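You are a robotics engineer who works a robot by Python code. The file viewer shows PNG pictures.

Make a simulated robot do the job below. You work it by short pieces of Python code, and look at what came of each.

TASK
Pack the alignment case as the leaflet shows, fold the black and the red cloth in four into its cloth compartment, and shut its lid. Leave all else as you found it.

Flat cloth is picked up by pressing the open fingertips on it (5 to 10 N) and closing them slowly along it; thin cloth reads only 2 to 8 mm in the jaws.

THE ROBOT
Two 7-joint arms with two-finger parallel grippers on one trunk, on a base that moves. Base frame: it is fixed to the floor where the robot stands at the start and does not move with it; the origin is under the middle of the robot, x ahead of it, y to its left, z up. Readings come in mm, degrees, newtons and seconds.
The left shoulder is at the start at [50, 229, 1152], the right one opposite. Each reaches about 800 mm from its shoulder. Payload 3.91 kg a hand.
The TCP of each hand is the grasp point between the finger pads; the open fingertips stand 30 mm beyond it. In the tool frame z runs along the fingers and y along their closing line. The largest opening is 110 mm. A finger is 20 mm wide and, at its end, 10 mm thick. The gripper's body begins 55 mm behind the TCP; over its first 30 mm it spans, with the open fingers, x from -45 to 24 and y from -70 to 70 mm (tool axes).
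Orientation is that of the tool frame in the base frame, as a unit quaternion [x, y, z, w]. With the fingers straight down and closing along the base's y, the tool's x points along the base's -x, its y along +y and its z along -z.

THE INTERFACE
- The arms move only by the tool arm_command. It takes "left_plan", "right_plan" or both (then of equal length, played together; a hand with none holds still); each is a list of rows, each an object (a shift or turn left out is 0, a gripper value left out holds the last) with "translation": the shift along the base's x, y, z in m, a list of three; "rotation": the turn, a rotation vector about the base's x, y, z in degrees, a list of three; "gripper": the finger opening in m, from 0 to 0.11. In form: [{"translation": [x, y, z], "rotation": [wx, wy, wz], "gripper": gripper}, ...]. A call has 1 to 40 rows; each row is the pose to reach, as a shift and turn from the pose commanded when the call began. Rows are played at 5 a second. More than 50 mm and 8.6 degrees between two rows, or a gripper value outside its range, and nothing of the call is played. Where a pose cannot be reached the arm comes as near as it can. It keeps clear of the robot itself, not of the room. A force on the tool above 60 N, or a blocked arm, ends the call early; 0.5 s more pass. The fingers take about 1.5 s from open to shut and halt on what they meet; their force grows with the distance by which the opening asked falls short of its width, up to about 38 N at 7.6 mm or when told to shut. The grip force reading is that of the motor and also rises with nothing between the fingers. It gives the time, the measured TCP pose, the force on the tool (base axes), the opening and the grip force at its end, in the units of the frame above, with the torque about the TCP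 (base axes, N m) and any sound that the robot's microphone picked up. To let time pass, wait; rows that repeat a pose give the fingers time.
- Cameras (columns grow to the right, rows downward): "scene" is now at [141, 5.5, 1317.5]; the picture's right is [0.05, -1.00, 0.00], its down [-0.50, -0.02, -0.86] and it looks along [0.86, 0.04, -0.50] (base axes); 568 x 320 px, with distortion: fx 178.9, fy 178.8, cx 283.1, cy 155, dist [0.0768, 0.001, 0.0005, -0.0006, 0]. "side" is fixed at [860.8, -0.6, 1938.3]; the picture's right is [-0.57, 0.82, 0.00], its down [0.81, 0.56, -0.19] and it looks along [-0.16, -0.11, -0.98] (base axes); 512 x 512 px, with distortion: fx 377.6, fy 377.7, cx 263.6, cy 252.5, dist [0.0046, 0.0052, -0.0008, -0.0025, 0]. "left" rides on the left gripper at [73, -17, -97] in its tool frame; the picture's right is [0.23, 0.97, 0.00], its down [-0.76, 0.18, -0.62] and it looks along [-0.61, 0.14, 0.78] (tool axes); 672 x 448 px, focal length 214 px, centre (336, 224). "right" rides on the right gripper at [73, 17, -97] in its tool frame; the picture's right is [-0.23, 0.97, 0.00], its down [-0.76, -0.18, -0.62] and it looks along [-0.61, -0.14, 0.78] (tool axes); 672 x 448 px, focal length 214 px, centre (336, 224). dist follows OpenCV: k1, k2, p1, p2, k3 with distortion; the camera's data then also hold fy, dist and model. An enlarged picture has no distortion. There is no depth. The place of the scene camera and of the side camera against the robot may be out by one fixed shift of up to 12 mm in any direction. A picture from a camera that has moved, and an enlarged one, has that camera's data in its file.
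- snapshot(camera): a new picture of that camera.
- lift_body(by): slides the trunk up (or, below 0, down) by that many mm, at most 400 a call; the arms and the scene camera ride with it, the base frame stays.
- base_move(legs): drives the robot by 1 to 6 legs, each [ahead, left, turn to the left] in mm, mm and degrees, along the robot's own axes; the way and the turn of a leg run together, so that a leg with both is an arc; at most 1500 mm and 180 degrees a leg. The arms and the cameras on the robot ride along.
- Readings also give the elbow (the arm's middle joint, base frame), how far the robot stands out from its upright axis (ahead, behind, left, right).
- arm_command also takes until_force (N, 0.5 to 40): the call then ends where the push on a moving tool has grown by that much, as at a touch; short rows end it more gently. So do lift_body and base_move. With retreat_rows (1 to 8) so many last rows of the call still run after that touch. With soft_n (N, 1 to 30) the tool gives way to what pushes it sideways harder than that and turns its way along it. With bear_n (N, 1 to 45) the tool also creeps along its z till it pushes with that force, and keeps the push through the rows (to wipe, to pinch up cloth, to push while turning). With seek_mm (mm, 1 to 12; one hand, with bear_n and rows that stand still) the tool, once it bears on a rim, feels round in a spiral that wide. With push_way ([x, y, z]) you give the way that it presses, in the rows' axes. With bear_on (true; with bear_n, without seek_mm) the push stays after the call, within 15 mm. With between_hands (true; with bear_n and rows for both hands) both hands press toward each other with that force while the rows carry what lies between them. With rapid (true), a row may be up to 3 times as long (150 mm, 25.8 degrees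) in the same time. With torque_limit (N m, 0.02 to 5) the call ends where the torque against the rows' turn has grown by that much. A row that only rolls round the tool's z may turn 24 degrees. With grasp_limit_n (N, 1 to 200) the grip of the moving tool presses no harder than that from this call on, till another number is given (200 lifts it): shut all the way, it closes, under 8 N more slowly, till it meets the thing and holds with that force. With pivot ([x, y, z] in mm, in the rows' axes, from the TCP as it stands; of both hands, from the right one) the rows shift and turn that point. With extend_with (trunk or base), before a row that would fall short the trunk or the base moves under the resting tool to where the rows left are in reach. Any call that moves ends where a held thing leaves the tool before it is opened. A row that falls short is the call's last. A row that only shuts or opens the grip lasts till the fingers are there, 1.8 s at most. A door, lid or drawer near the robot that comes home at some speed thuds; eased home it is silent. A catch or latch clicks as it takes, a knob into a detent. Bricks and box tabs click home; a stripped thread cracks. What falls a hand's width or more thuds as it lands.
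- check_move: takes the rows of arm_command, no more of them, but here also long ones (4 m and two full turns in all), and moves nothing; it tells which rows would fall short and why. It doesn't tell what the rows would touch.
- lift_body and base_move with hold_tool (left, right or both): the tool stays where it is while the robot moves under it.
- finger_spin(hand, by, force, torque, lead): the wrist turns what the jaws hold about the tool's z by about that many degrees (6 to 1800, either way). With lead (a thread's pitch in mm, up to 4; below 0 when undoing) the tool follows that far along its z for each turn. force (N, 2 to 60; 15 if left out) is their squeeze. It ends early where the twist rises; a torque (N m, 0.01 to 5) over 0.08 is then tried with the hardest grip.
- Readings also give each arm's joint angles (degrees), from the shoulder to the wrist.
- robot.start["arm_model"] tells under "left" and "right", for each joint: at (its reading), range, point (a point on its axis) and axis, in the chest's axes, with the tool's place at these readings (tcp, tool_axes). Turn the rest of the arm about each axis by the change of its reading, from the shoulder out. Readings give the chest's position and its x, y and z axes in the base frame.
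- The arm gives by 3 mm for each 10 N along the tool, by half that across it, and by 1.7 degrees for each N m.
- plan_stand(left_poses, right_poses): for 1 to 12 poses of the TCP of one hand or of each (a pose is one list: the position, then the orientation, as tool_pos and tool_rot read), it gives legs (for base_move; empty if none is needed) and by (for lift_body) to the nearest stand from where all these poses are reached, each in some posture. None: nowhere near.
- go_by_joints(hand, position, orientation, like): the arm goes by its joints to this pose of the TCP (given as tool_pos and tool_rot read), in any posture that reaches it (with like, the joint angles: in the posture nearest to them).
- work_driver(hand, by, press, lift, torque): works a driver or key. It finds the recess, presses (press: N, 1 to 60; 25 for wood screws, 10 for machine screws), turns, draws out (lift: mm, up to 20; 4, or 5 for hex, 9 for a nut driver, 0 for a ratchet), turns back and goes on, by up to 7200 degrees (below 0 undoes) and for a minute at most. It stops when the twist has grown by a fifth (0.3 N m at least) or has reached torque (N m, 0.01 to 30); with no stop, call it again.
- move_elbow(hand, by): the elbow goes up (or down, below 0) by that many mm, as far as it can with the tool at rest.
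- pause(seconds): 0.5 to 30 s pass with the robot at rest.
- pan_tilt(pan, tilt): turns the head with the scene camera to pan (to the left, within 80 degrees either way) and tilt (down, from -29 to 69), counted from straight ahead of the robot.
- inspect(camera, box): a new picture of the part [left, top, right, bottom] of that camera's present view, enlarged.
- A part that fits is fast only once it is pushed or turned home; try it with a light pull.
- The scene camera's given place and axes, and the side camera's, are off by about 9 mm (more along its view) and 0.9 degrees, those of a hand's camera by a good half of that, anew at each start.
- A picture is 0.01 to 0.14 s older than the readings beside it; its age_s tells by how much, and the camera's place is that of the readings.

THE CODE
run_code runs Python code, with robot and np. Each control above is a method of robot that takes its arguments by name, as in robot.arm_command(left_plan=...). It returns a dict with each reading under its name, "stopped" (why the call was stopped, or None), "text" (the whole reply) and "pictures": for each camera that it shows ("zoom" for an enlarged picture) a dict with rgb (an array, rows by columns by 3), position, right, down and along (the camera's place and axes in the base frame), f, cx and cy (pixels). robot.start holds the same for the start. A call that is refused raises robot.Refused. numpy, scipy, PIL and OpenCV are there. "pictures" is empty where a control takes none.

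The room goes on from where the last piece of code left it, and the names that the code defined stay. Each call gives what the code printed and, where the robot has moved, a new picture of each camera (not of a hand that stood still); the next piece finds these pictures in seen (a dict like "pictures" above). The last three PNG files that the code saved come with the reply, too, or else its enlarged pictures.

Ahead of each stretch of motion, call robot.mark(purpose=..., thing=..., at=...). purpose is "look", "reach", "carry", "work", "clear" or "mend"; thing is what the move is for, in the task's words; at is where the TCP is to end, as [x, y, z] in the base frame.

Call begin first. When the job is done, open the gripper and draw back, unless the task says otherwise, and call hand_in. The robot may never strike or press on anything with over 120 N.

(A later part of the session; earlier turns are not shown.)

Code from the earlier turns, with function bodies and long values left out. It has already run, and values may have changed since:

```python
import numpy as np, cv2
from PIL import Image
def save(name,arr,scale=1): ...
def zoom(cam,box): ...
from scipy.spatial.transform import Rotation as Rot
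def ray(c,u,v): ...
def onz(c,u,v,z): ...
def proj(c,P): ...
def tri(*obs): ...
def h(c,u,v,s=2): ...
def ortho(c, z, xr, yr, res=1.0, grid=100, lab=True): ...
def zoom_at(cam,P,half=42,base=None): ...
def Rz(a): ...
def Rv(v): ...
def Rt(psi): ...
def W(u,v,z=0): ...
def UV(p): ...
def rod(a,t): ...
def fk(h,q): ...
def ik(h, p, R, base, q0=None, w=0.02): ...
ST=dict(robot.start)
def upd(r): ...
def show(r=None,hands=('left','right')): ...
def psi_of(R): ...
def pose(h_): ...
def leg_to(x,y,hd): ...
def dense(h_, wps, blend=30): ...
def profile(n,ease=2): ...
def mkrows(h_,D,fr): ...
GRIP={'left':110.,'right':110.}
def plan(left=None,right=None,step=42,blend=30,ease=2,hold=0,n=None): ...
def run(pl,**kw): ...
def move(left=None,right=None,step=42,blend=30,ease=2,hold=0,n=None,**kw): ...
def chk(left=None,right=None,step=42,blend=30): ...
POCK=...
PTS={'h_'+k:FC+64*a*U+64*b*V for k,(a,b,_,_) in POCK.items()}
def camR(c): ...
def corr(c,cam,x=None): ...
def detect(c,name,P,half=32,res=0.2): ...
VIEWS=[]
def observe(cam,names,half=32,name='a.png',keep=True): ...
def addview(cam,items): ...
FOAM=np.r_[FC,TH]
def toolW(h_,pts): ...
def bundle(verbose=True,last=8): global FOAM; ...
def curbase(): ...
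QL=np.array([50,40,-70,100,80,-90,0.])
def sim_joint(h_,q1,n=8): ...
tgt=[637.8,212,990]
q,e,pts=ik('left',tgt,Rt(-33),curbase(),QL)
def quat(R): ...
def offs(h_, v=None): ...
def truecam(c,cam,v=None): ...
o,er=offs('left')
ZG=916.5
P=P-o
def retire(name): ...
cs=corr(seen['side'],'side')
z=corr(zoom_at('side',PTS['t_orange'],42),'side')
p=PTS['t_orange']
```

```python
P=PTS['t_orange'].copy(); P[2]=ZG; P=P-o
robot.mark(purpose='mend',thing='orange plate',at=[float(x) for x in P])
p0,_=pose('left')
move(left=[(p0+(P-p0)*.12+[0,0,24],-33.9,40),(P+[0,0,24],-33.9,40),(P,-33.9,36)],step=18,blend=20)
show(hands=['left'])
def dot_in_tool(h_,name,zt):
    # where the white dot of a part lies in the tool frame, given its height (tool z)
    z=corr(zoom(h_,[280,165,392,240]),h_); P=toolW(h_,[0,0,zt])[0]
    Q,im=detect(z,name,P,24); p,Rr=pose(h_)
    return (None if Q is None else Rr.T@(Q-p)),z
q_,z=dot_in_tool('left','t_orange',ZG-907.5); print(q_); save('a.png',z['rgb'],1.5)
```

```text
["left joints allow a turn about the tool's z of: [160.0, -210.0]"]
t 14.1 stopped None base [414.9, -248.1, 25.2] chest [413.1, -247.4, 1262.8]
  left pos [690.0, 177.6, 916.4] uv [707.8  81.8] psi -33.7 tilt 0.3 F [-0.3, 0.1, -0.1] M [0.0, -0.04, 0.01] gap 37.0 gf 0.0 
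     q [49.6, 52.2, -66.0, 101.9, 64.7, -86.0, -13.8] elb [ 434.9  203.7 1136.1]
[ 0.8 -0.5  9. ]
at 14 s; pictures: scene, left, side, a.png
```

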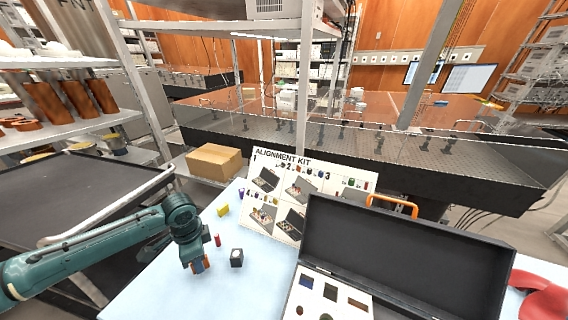

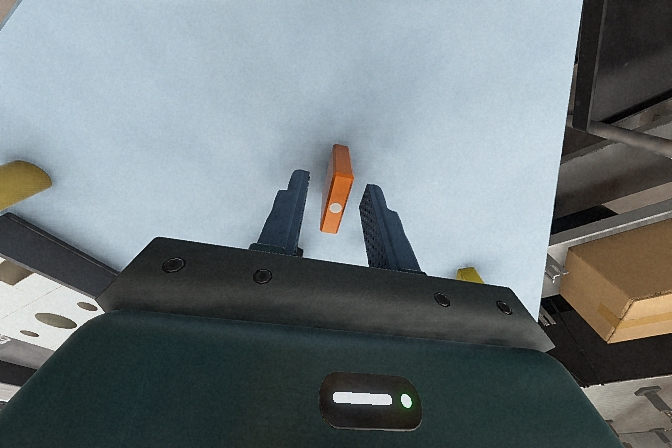

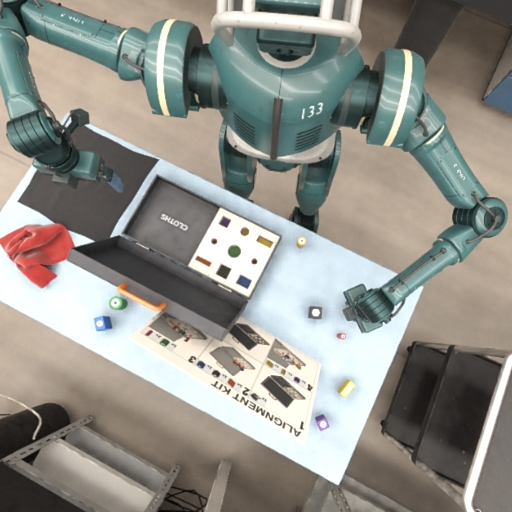

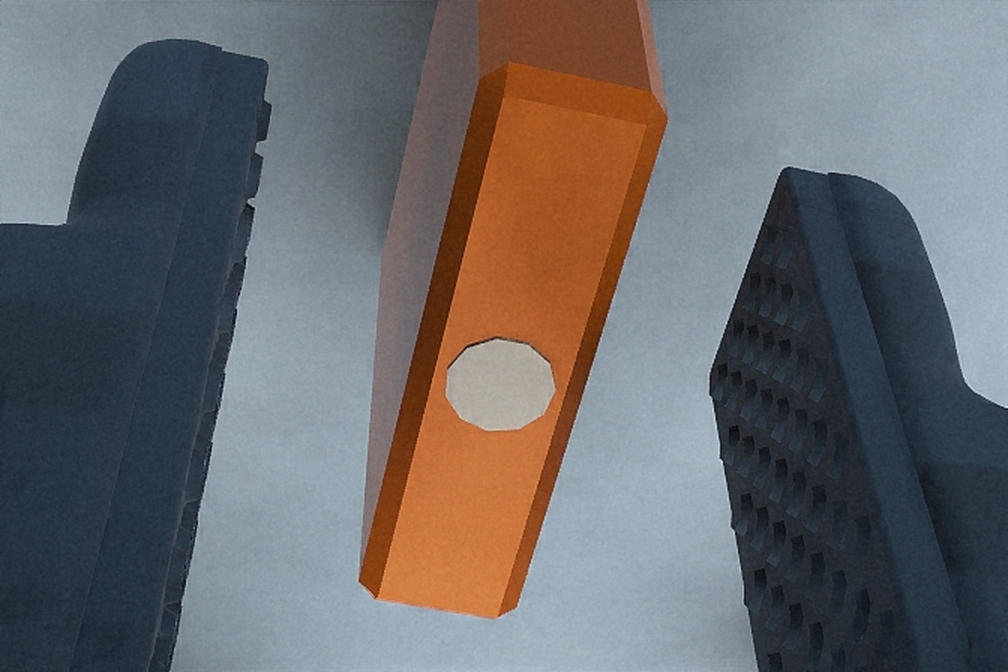

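```python
def run(pl,**kw):
    r=upd(robot.arm_command(**pl,**kw))
    for k,rows in pl.items():
        if 'gripper' in rows[-1]: GRIP[k[:-5]]=rows[-1]['gripper']*1000
    if r['stopped']: print('STOPPED:',r['stopped'])
    extra=[l for l in r['text'].split('\n') if l.split(':')[0] not in robot.start and 'joints allow' not in l and 'mean force' not in l]
    if extra: print(extra)
    return r
move(left=[(None,None,0)],n=1,grasp_limit_n=25)
print(ST['left_finger_gap'],ST['left_grasp_force'])
if ST['left_finger_gap']>5:
    q_,z=dot_in_tool('left','t_orange',ZG-907.5); print('in hand',q_); HELD=q_
    Hp=PTS['h_orange'].copy(); p0,_=pose('left')
    robot.mark(purpose='carry',thing='orange plate',at=[float(Hp[0]),float(Hp[1]),922.])
    wp=[(p0+[0,0,75],-35),(np.r_[Hp[:2]-o[:2]+[-12,40],992],-80),(np.r_[Hp[:2]-o[:2],972],-83)]
    chk(left=wp)
    move(left=wp,blend=45); show(hands=['left'])
    q_,z=dot_in_tool('left','t_orange',ZG-907.5); print('in hand',q_)
    observe('left',[k for k in PTS if k[0]=='h'],name='a.png'); bundle(last=1)
```

```text
10.9 23.3
in hand None
15 rows: every row is in reach
t 19.1 stopped None base [414.9, -248.1, 25.2] chest [413.1, -247.4, 1262.9]
  left pos [808.3, -240.7, 971.5] uv [ 767.9 -348.7] psi -82.8 tilt 0.1 F [-0.4, 0.2, -0.3] M [-0.04, -0.04, 0.0] gap 10.9 gf 22.9 
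     q [64.6, -14.5, -82.2, 74.1, 62.4, -96.1, -23.1] elb [ 637.2  -78.7 1139. ]
in hand None
   left h_black [-3.2 -0.4  0. ]
   left h_redR [-3.4  0.1  0. ]
   left h_purple [-3.2  0.7  0. ]
left [-0.28, 1.28, 2.08, -0.09, -0.04, 0.17]
right [-1.19, -0.18, 6.71, -0.28, -0.44, 0.09]
side [2.1, 3.88, 6.38, 0.12, 0.08, 0.71]
scene [-2.12, -2.84, -4.83, -0.33, 0.01, -0.02]
fing [0.5 0.3 0.2 0.7 0.4 0.6 0.3 1.6]
foam [737.0, -183.78, 886.13, 7.21]
{'t_orange': [690.3, 178.7, 907.4], 't_black': [753.3, 97.7, 901.8], 't_red1': [766.1, 190.6, 909.4], 't_brass': [609.5, -41.1, 906.2], 't_purple': [980.4, 266.0, 899.5], 't_blue': [1100.8, -363.8, 905.6], 't_green': [1034.3, -363.2, 905.8], 't_orange_old0': [636.9, 211.8, 907.3]}
left 19.1 [1.93, 0.1, 0.36, -0.01, -0.02, 0.24] res [0.0, 0.1, 0.1]
at 19 s; pictures: scene, left, side, a.png
```

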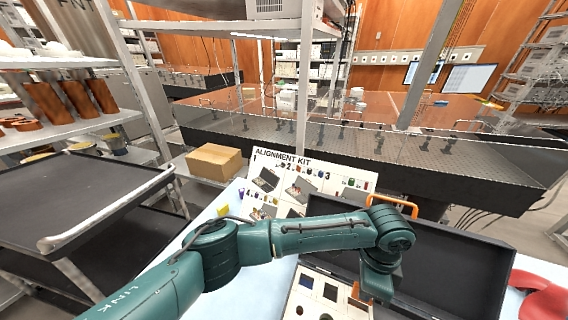

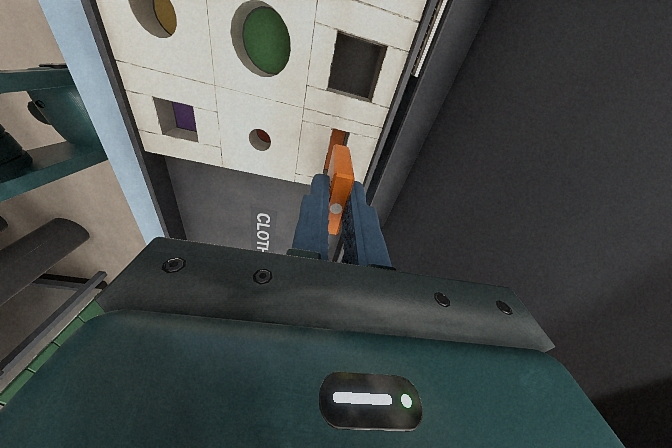

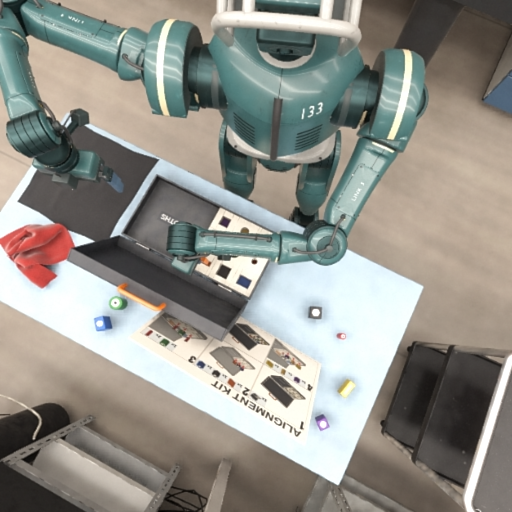

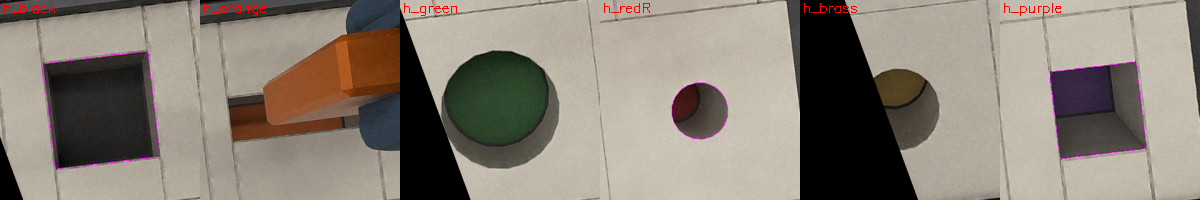

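```python
def pocket_poly(name,dz=0):
    _,_,a,b=POCK[name]; c=PTS['h_'+name]+[0,0,dz]; u_=Rz(FOAM[3])[:,0]; v_=Rz(FOAM[3])[:,1]
    if b: return np.array([c+i*a/2*u_+j*b/2*v_ for i,j in((1,1),(1,-1),(-1,-1),(-1,1))])
    t=np.linspace(0,2*np.pi,40); return c+a/2*(np.cos(t)[:,None]*u_+np.sin(t)[:,None]*v_)
def poly(im,c,P,col,closed=True,s=1):
    cv2.polylines(im,[np.round(((proj(c,P)+.5)*s-.5)*16).astype(np.int32)],closed,col,1,cv2.LINE_AA,4)
def part_ring(off,lx,ly,z):
    if ly: return np.array([[off[0]+i*lx/2,off[1]+j*ly/2,z] for i,j in((1,1),(1,-1),(-1,-1),(-1,1))])
    t=np.linspace(0,2*np.pi,40); return np.stack([off[0]+lx/2*np.cos(t),off[1]+lx/2*np.sin(t),z+0*t],1)
def overlay(h_,pocket,off,lx,ly,zt,Hh,box=(250,112,418,232),name='a.png',s=2):
    z=zoom(h_,box); c=corr(z,h_); im=np.array(Image.fromarray((255*(z['rgb']/255)**.75).astype(np.uint8)).resize((672*s,448*s),Image.LANCZOS))
    top=toolW(h_,part_ring(off,lx,ly,zt+1.2)); bot=toolW(h_,part_ring(off,lx,ly,zt+Hh-1.2))
    poly(im,c,top,(0,255,0),s=s); poly(im,c,bot,(0,255,255),s=s)
    if pocket: poly(im,truecam(z,h_),pocket_poly(pocket),(255,0,255),s=s)
    save(name,im); return c
c=overlay('left','orange',(0.8,0),42,10,9,50)
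```

```text
at 19 s; pictures: a.png
```

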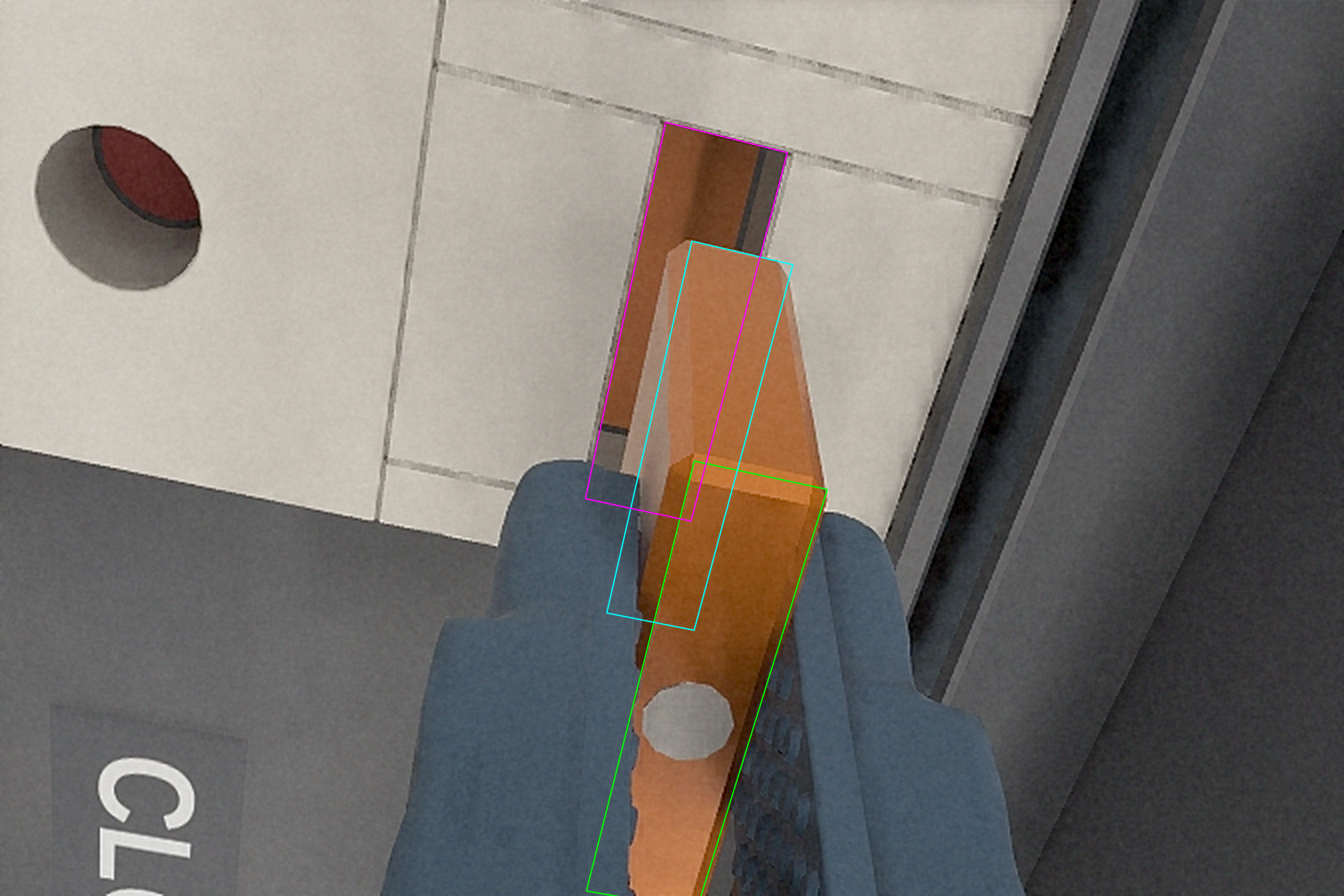

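```python
def insert(h_,pocket,off,psi,zhov=951,zend=914,f=5):
    o,er=offs(h_); Rr=Rv(-er)@Rt(psi)
    Pp=PTS['h_'+pocket]-Rt(psi)@np.array([off[0],off[1],0])-o
    print('shift',Pp[:2]-pose(h_)[0][:2])
    move(**{h_:[(np.r_[Pp[:2],zhov+6],Rr),(np.r_[Pp[:2],zhov],Rr)]},step=14)
    r=move(**{h_:[(np.r_[Pp[:2],zend],Rr)]},step=5,ease=0,until_force=f)
    show(hands=[h_]); return Pp
Pp=insert('left','orange',(0.9,-0.8),FOAM[3]-90)
z=zoom('left',(250,112,418,232)); save('a.png',z['rgb'],1.5)
```

```text
shift [-1.1  0.5]
STOPPED: stopped in row 8 (left hand): the force on the tool changed by as much as was asked; the commanded pose now lies on the row's line, as far along as the tool got
["stopped in row 8 (left hand): the force on the tool changed by as much as was asked; the commanded pose now lies on the row's line, as far along as the tool got"]
t 22.0 stopped stopped in row 8 (left hand): the force on the tool changed by as much as was asked; the commanded pose now lies on the row's line, as far along as the tool got base [414.9, -248.1, 25.2] chest [412.9, -247.4, 1262.8]
  left pos [807.1, -239.9, 924.4] uv [ 766.8 -347.8] psi -82.9 tilt 0.3 F [-0.1, 0.3, 0.8] M [-0.02, -0.03, 0.01] gap 10.9 gf 23.1 
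     q [60.5, -14.3, -85.5, 70.6, 59.3, -91.0, -25.1] elb [ 627.9  -80.4 1119. ]
at 22 s; pictures: scene, left, side, a.png
```

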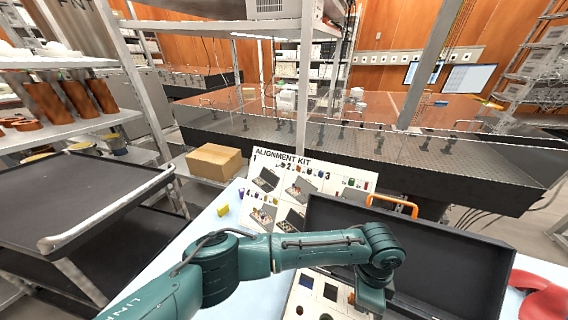

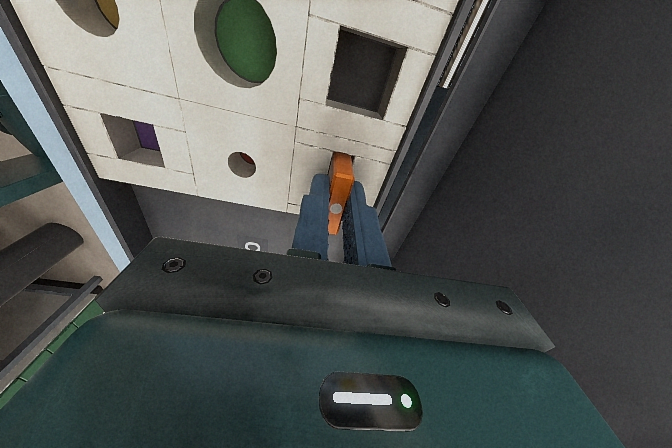

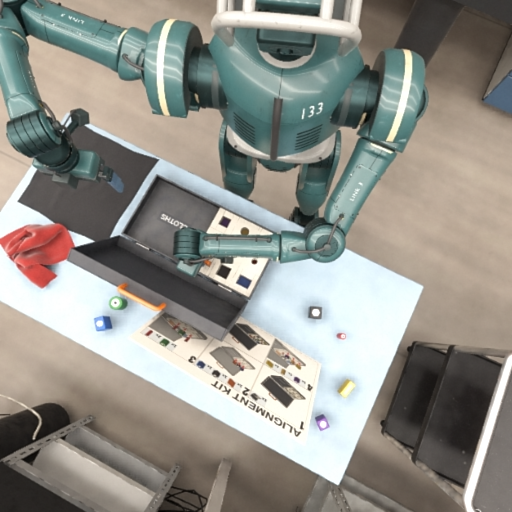

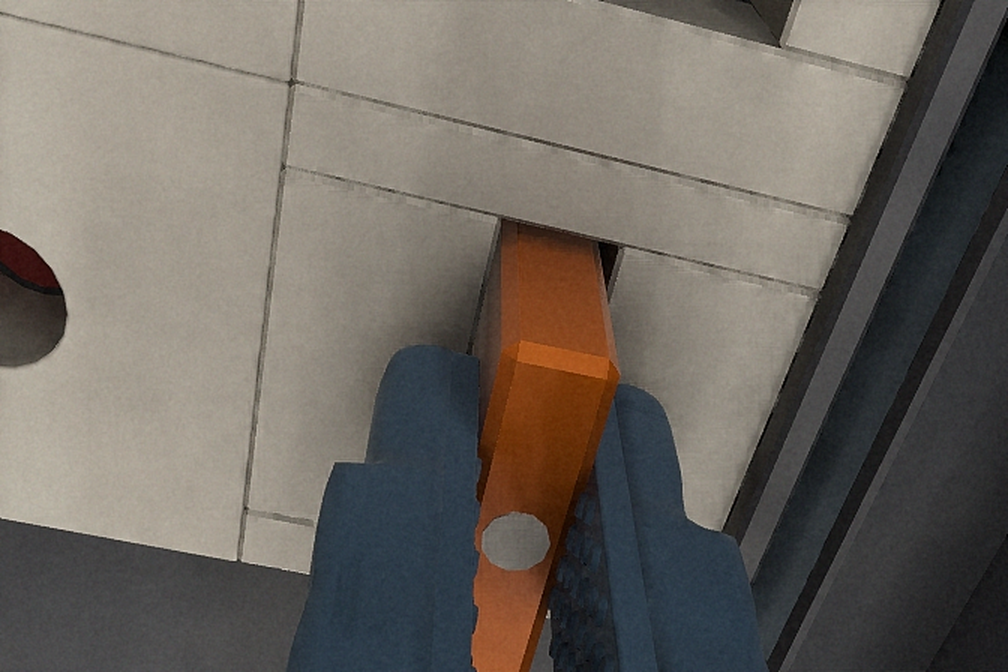

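```python
def yaw_of(name,cam='side'):
    p=PTS['t_'+name]; z=corr(zoom_at(cam,p,42),cam); return ortho(z,p[2]-.5,(p[0]-30,p[0]+30),(p[1]-30,p[1]+30),0.1,0)
p0,_=pose('left')
robot.mark(purpose='clear',thing='orange plate',at=[float(p0[0]),float(p0[1]),985.])
move(left=[(None,None,28)],n=1)
P=PTS['t_black'].copy()
robot.mark(purpose='reach',thing='black cube',at=[float(P[0]),float(P[1]),916.])
move(left=[(p0+[0,0,62],None,30),(np.r_[P[:2]+[8,-45],985],-64,52),(np.r_[P[:2]-[1,1],962],-61.5,54)],blend=35)
observe('left',['t_black','t_red1','t_brass','h_blue','h_redL','h_yellow'],name='a.png'); bundle(False,1)
p=PTS['t_black']; z=truecam(zoom_at('left',p,70),'left'); save('b.png',ortho(z,p[2]-.5,(p[0]-30,p[0]+30),(p[1]-30,p[1]+30),0.1,10)); print(p,offs('left')); show(hands=['left'])
```

```text
left t_black [-1.7 -0.7  0. ]
   left t_red1 [-1.3 -1.5  0. ]
   left t_brass [-2.1 -0.2  0. ]
left 25.9 [0.62, 0.5, 0.55, 0.06, -0.11, 0.23] res [0.0, 0.0, 0.0]
[753.   97.5 901.4] (array([1. , 0.8, 0.6]), array([ 0.1, -0.1,  0.2]))
t 25.9 stopped None base [414.9, -248.1, 25.2] chest [413.1, -247.4, 1263.2]
  left pos [751.8, 96.4, 962.1] uv [757.9  -7.1] psi -61.4 tilt 0.4 F [-0.2, 0.0, 0.1] M [0.0, -0.03, 0.01] gap 52.4 gf 0.0 
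     q [59.8, 37.7, -70.3, 99.5, 66.6, -94.2, -30.1] elb [ 514.7  167.3 1140. ]
at 26 s; pictures: scene, left, side, a.png, b.png
```

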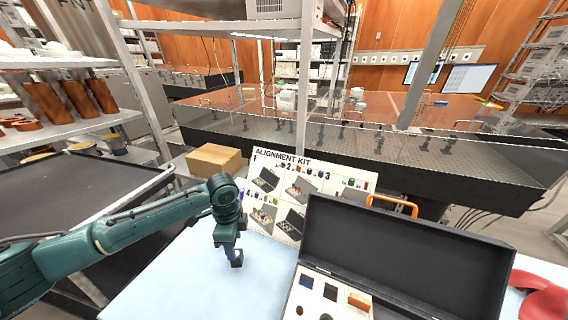

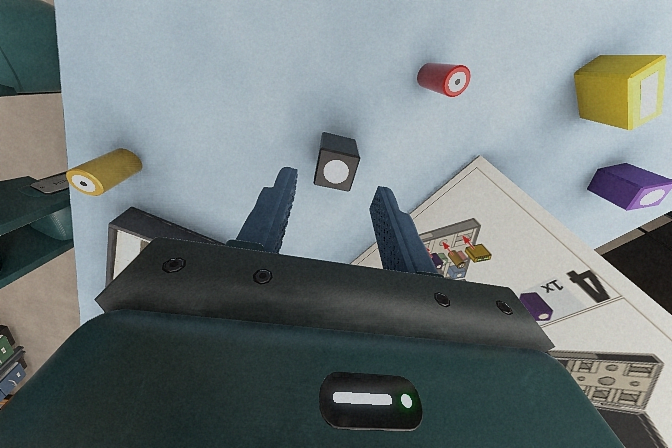

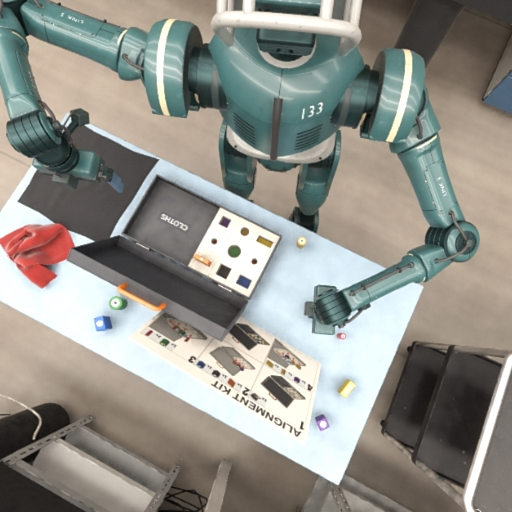

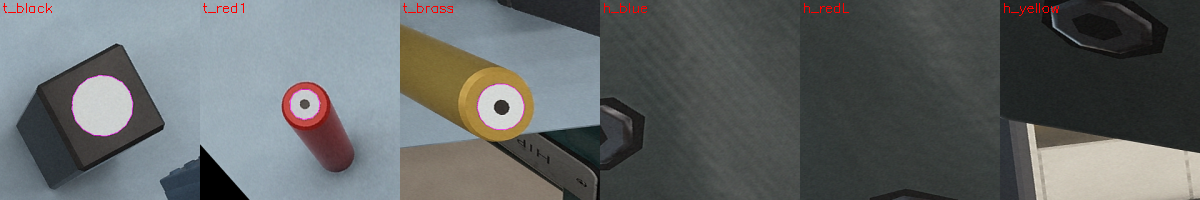

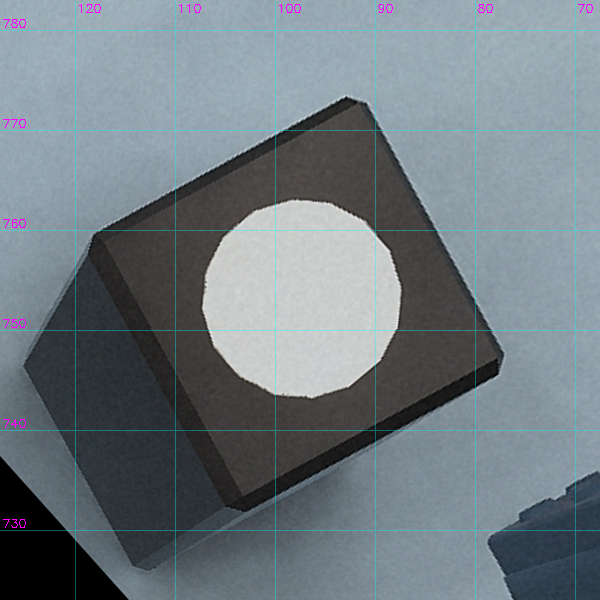

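```python
ZG=914.
def grasp(h_,name,psi,opening,zg=None,R=None):
    zg=ZG if zg is None else zg
    o,er=offs(h_); P=PTS['t_'+name].copy(); top=P[2]; P[2]=zg; P=P-o; Rr=Rv(-er)@(Rt(psi) if R is None else R)
    move(**{h_:[(P+[0,0,25],Rr,opening+3),(P,Rr,opening)]},step=22)
    zt=pose(h_)[0][2]+o[2]-top
    q_,z=dot_in_tool(h_,'t_'+name,zt); print('before closing',q_); save('a.png',z['rgb'])
    if q_ is None or np.hypot(*q_[:2])>5: print('NOT THERE'); return None
    move(**{h_:[(None,None,0)]},n=1,grasp_limit_n=25); print('gap',ST[h_+'_finger_gap'],ST[h_+'_grasp_force'])
    q2,z=dot_in_tool(h_,'t_'+name,zt); print('in hand',q2)
    return q_ if q2 is None else q2
HELD=grasp('left','black',-61.6,48)
if HELD is not None:
    Hp=PTS['h_black'].copy(); p0,_=pose('left')
    robot.mark(purpose='carry',thing='black cube',at=[float(Hp[0]),float(Hp[1]),922.])
    move(left=[(p0+[0,-5,62],-63),(np.r_[Hp[:2]+[-10,35],978],-81),(np.r_[Hp[:2]-[2.5,.5],968],-83)],blend=35); show(hands=['left'])
    observe('left',['h_blue','h_redL','h_green','h_redR','h_brass','h_purple','h_yellow'],half=28,name='b.png'); bundle(False,1)
    print(dot_in_tool('left','t_black',HELD[2])[0])
    c=overlay('left','black',HELD,30,30,HELD[2],44)
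```

```text
before closing [-0.1  0.1 12.3]
gap 31.4 21.8
in hand [ 0.  -0.3 12.3]
t 30.7 stopped None base [414.9, -248.1, 25.2] chest [413.1, -247.3, 1262.5]
  left pos [797.5, -176.4, 968.1] uv [ 766.  -283.5] psi -83.2 tilt 0.3 F [-0.4, 0.0, -1.1] M [0.0, -0.05, -0.01] gap 31.4 gf 22.0 
     q [63.1, -3.0, -80.0, 84.9, 62.1, -97.7, -25.3] elb [ 627.4  -17.9 1126.1]
   left h_blue [-1.5  0.   0. ]
   left h_redL [-1.3  0.3  0. ]
   left h_green [-1.7  0.3  0. ]
   left h_redR [-2.2  0.2  0. ]
   left h_brass [-1.9  0.6  0. ]
   left h_purple [-2.1  0.9  0. ]
left 30.7 [1.0, -0.04, 0.04, -0.02, -0.02, 0.26] res [0.1, 0.1, 0.1, 0.1, 0.1, 0.1]
[-0.3 -0.4 12.3]
at 31 s; pictures: scene, left, side, b.png, a.png
```

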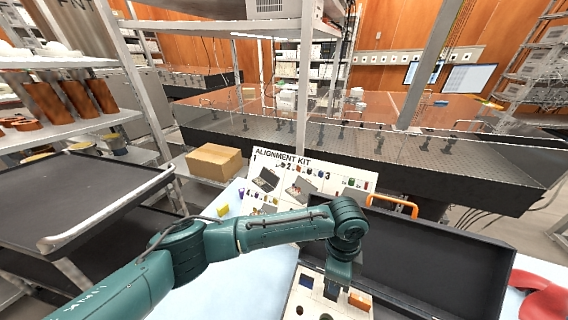

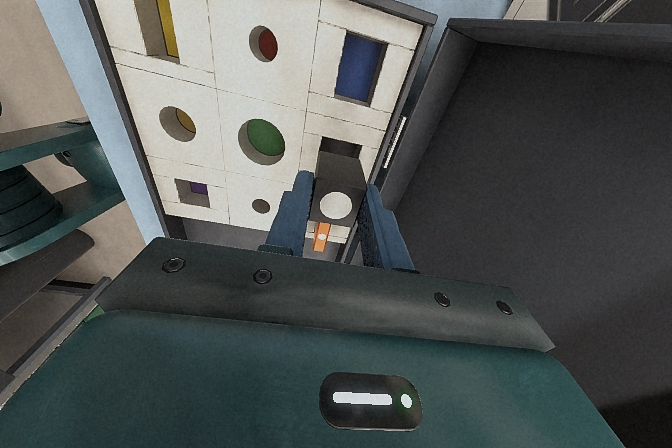

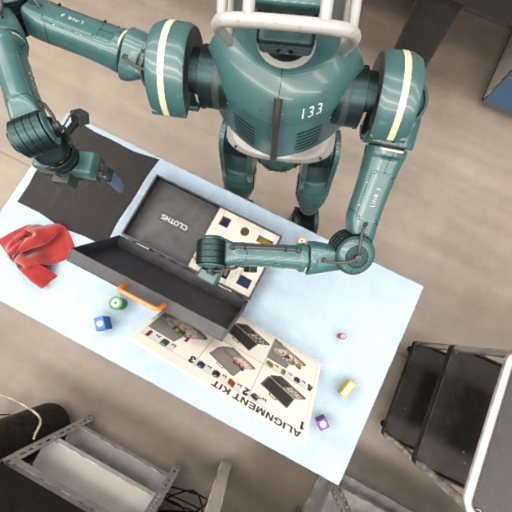

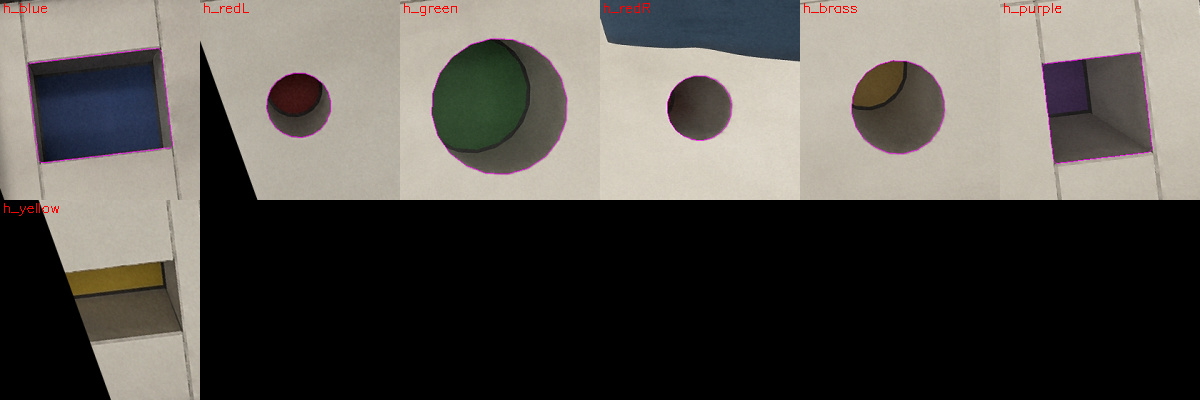

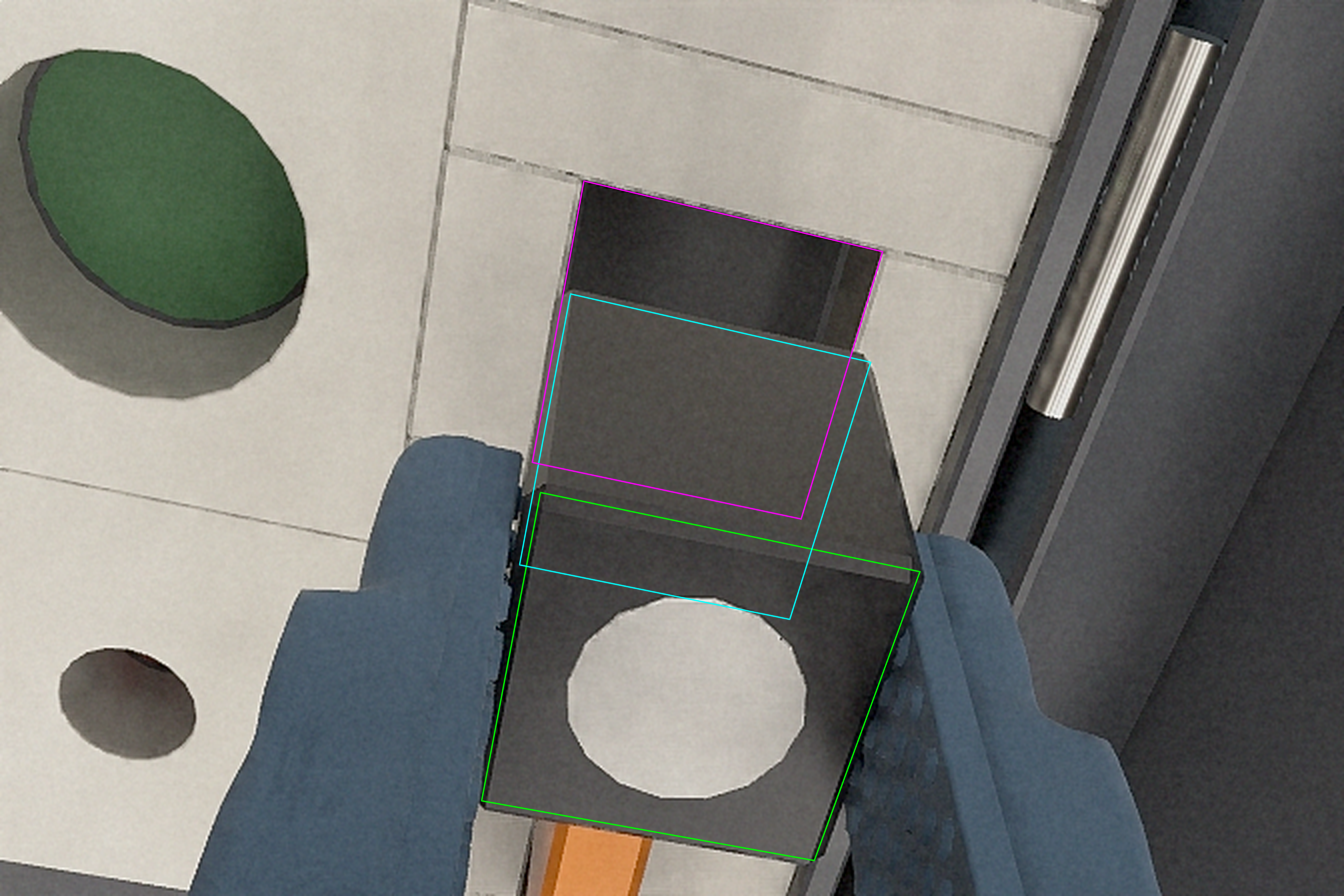

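```python
Pp=insert('left','black',(-0.1,-0.5),FOAM[3]-90,zhov=948,zend=914)
z=zoom('left',(250,112,418,232)); save('a.png',z['rgb'],1.5)
```

```text
shift [1.4 0.5]
STOPPED: stopped in row 7 (left hand): the force on the tool changed by as much as was asked; the commanded pose now lies on the row's line, as far along as the tool got
["stopped in row 7 (left hand): the force on the tool changed by as much as was asked; the commanded pose now lies on the row's line, as far along as the tool got"]
t 33.6 stopped stopped in row 7 (left hand): the force on the tool changed by as much as was asked; the commanded pose now lies on the row's line, as far along as the tool got base [414.9, -248.1, 25.2] chest [412.9, -247.4, 1262.5]
  left pos [798.6, -176.8, 920.8] uv [ 767.  -284.1] psi -83.0 tilt 0.3 F [-0.2, 0.2, 0.8] M [-0.01, -0.01, 0.0] gap 31.4 gf 22.2 
     q [59.3, -3.2, -83.2, 80.8, 58.2, -92.5, -27.2] elb [ 617.7  -22.7 1107.1]
at 34 s; pictures: scene, left, side, a.png
```

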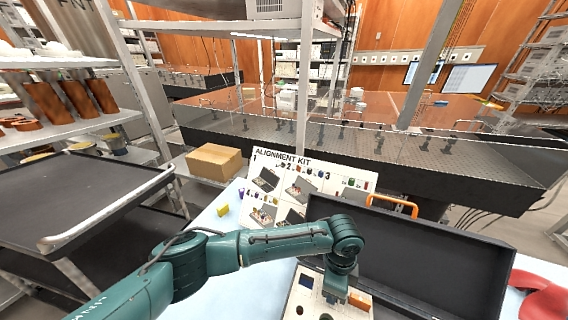

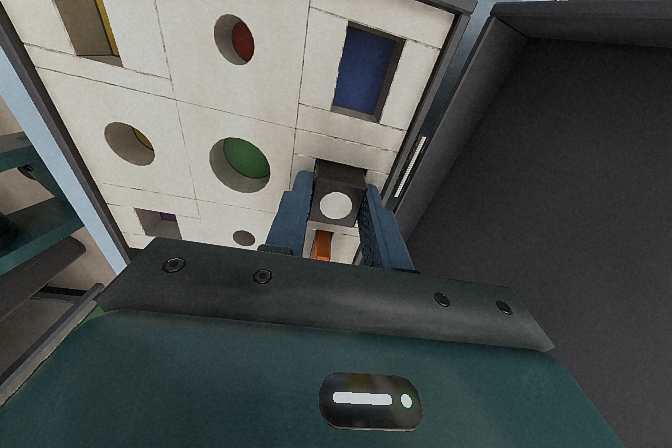

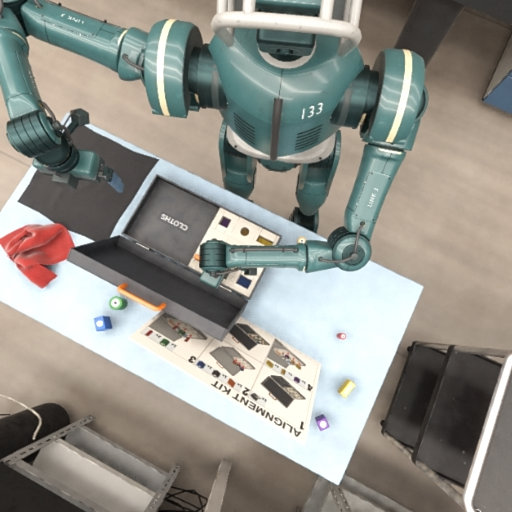

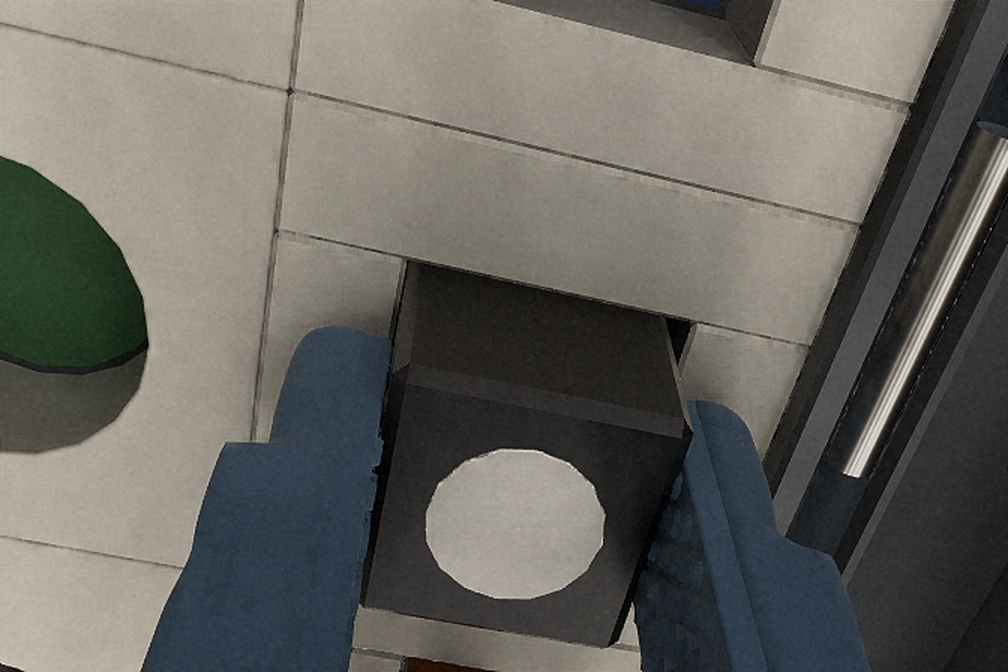

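```python
p0,_=pose('left')
robot.mark(purpose='clear',thing='black cube',at=[float(p0[0]),float(p0[1]),980.])
move(left=[(None,None,42)],n=1)
Pb=PTS['t_blue']; Pr=PTS['t_red1']
wl=[(p0+[0,0,62],None,42),(np.r_[Pr[:2]+[5,-50],990],-45,40),(np.r_[Pr[:2]-[1,1],970],-35,40)]
wr=[([990,-430,1178],-60,80),([Pb[0],Pb[1],1165],-131,48)]
chk(left=wl,right=wr)
robot.mark(purpose='reach',thing='blue block',at=[float(Pb[0]),float(Pb[1]),914.])
move(left=wl,right=wr,blend=40); show()
observe('right',['t_blue','t_green'],half=40,name='a.png'); observe('left',['t_red1','t_brass','t_purple'],name=None); bundle(False,2)
```

```text
23 rows: every row is in reach
t 39.2 stopped None base [414.9, -248.1, 25.2] chest [413.1, -247.4, 1262.8]
  left pos [764.1, 189.7, 969.8] uv [782.8  83.7] psi -35.2 tilt 0.1 F [-0.3, 0.2, 0.2] M [-0.02, -0.04, 0.0] gap 39.5 gf 0.0 
     q [58.8, 41.4, -62.4, 87.9, 66.8, -94.4, -20.9] elb [ 498.3  179.6 1144. ]
  right pos [1099.6, -364.4, 1165.4] uv [1039.6 -511. ] psi -131.0 tilt 0.3 F [0.1, 0.2, 0.0] M [-0.03, 0.02, -0.01] gap 47.6 gf 0.1 
     q [91.0, 45.1, -71.4, 56.9, -100.1, 106.7, -13.1] elb [ 776.3 -630.  1273. ]
   right t_blue [-0.5  3.5  0. ]
   right t_green [1.8 2.3 0. ]
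   left t_red1 [-0.3 -1.   0. ]
right 39.2 [-0.34, -0.98, 0.31, -0.12, 0.06, 0.05] res [0.0, 0.0]
left 39.2 [0.19, 0.8, -0.06, 0.04, -0.01, 0.02] res [0.0]
at 39 s; pictures: scene, right, left, side, a.png
```

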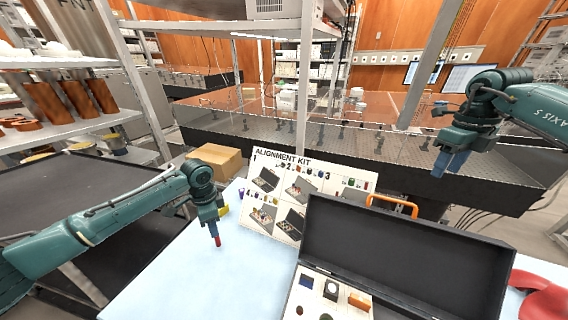

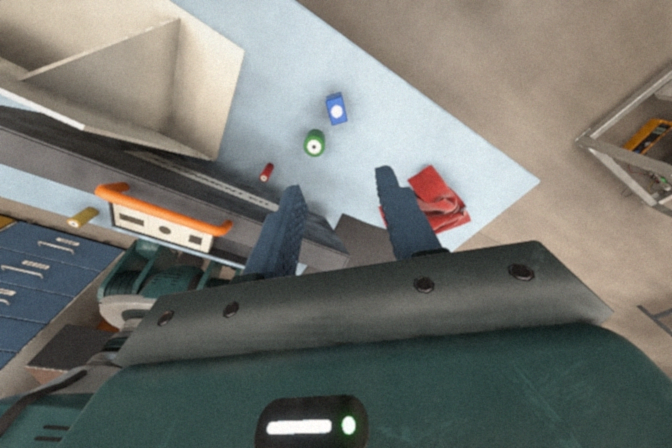

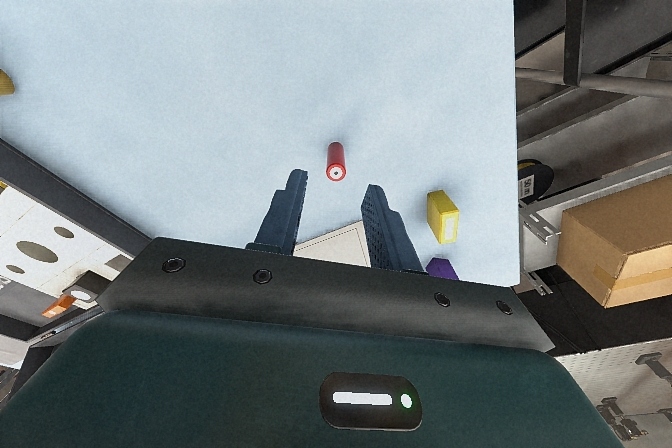

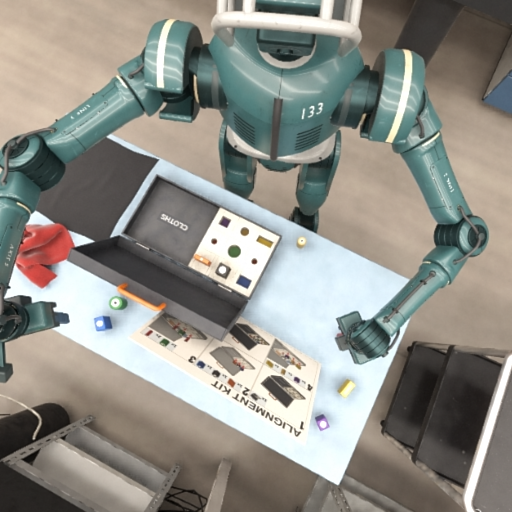

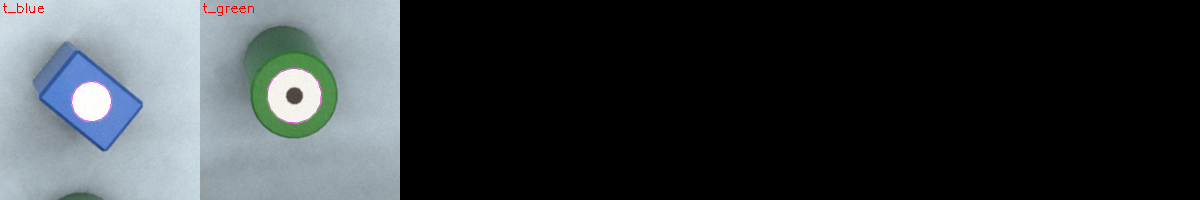

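```python
c=truecam(seen['right'],'right'); PTS['t_red2']=onz(c,263.5,178,909.4); print(PTS['t_red2'],UV(PTS['t_red2']))
VIEWS.pop(-2)
observe('right',['t_blue','t_green','t_red2','t_brass'],half=40,name='a.png'); observe('side',['t_blue','t_green','h_green','h_blue','h_redL','h_yellow'],name=None); bundle(True,2)
RZ1=truecam(zoom('right',[60,60,400,287]),'right'); save('b.png',RZ1['rgb'],2)
RZ2=truecam(zoom('right',[0,0,280,187]),'right'); save('c.png',RZ2['rgb'],2)
```

```text
[ 935.2 -318.9  909.4] [ 883.  -443.5  909.4]
   right t_blue [0.7 1.8 0. ]
   right t_green [0.8 1.9 0. ]
   right t_red2 [1.  1.4 0. ]
   right t_brass [-13.6   9.8   0. ]
   side t_blue [0. 0. 0.]
   side t_green [0. 0. 0.]
   side h_green [ 0. -0.  0.]
   side h_blue [-0.  0.  0.]
   side h_redL [-0.  -0.1  0. ]
   side h_yellow [0.1 0.  0. ]
left [-0.5, 1.34, 1.9, -0.08, 0.06, 0.1]
right [-1.72, -0.16, 6.84, -0.28, -0.26, 0.2]
side [2.26, 4.83, 6.46, 0.2, 0.08, 0.69]
scene [-2.15, -3.26, -5.08, -0.39, 0.01, -0.01]
fing [0.6 0.3 0.2 0.9 0.4 0.4 0.4 1.5]
foam [736.32, -183.85, 886.31, 7.22]
{'t_orange': [689.5, 178.6, 907.6], 't_black': [752.5, 97.6, 901.8], 't_red1': [765.4, 190.4, 909.5], 't_brass': [608.8, -41.1, 906.6], 't_purple': [979.5, 265.9, 899.4], 't_blue': [1100.9, -364.8, 902.4], 't_green': [1035.0, -365.8, 898.1], 't_orange_old0': [636.2, 211.6, 907.5], 't_red2': [938.5, -321.1, 907.4]}
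right 39.2 [-0.02, -1.33, -1.06, -0.29, -0.23, 0.01] res [0.0, 0.0, 0.0, 0.0]
side 39.2 [-0.0, 0.0, 0.0, 0.0, 0.0, -0.0] res [0.0, 0.0, 0.0, 0.1, 0.1, 0.1]
at 39 s; pictures: a.png, b.png, c.png
```

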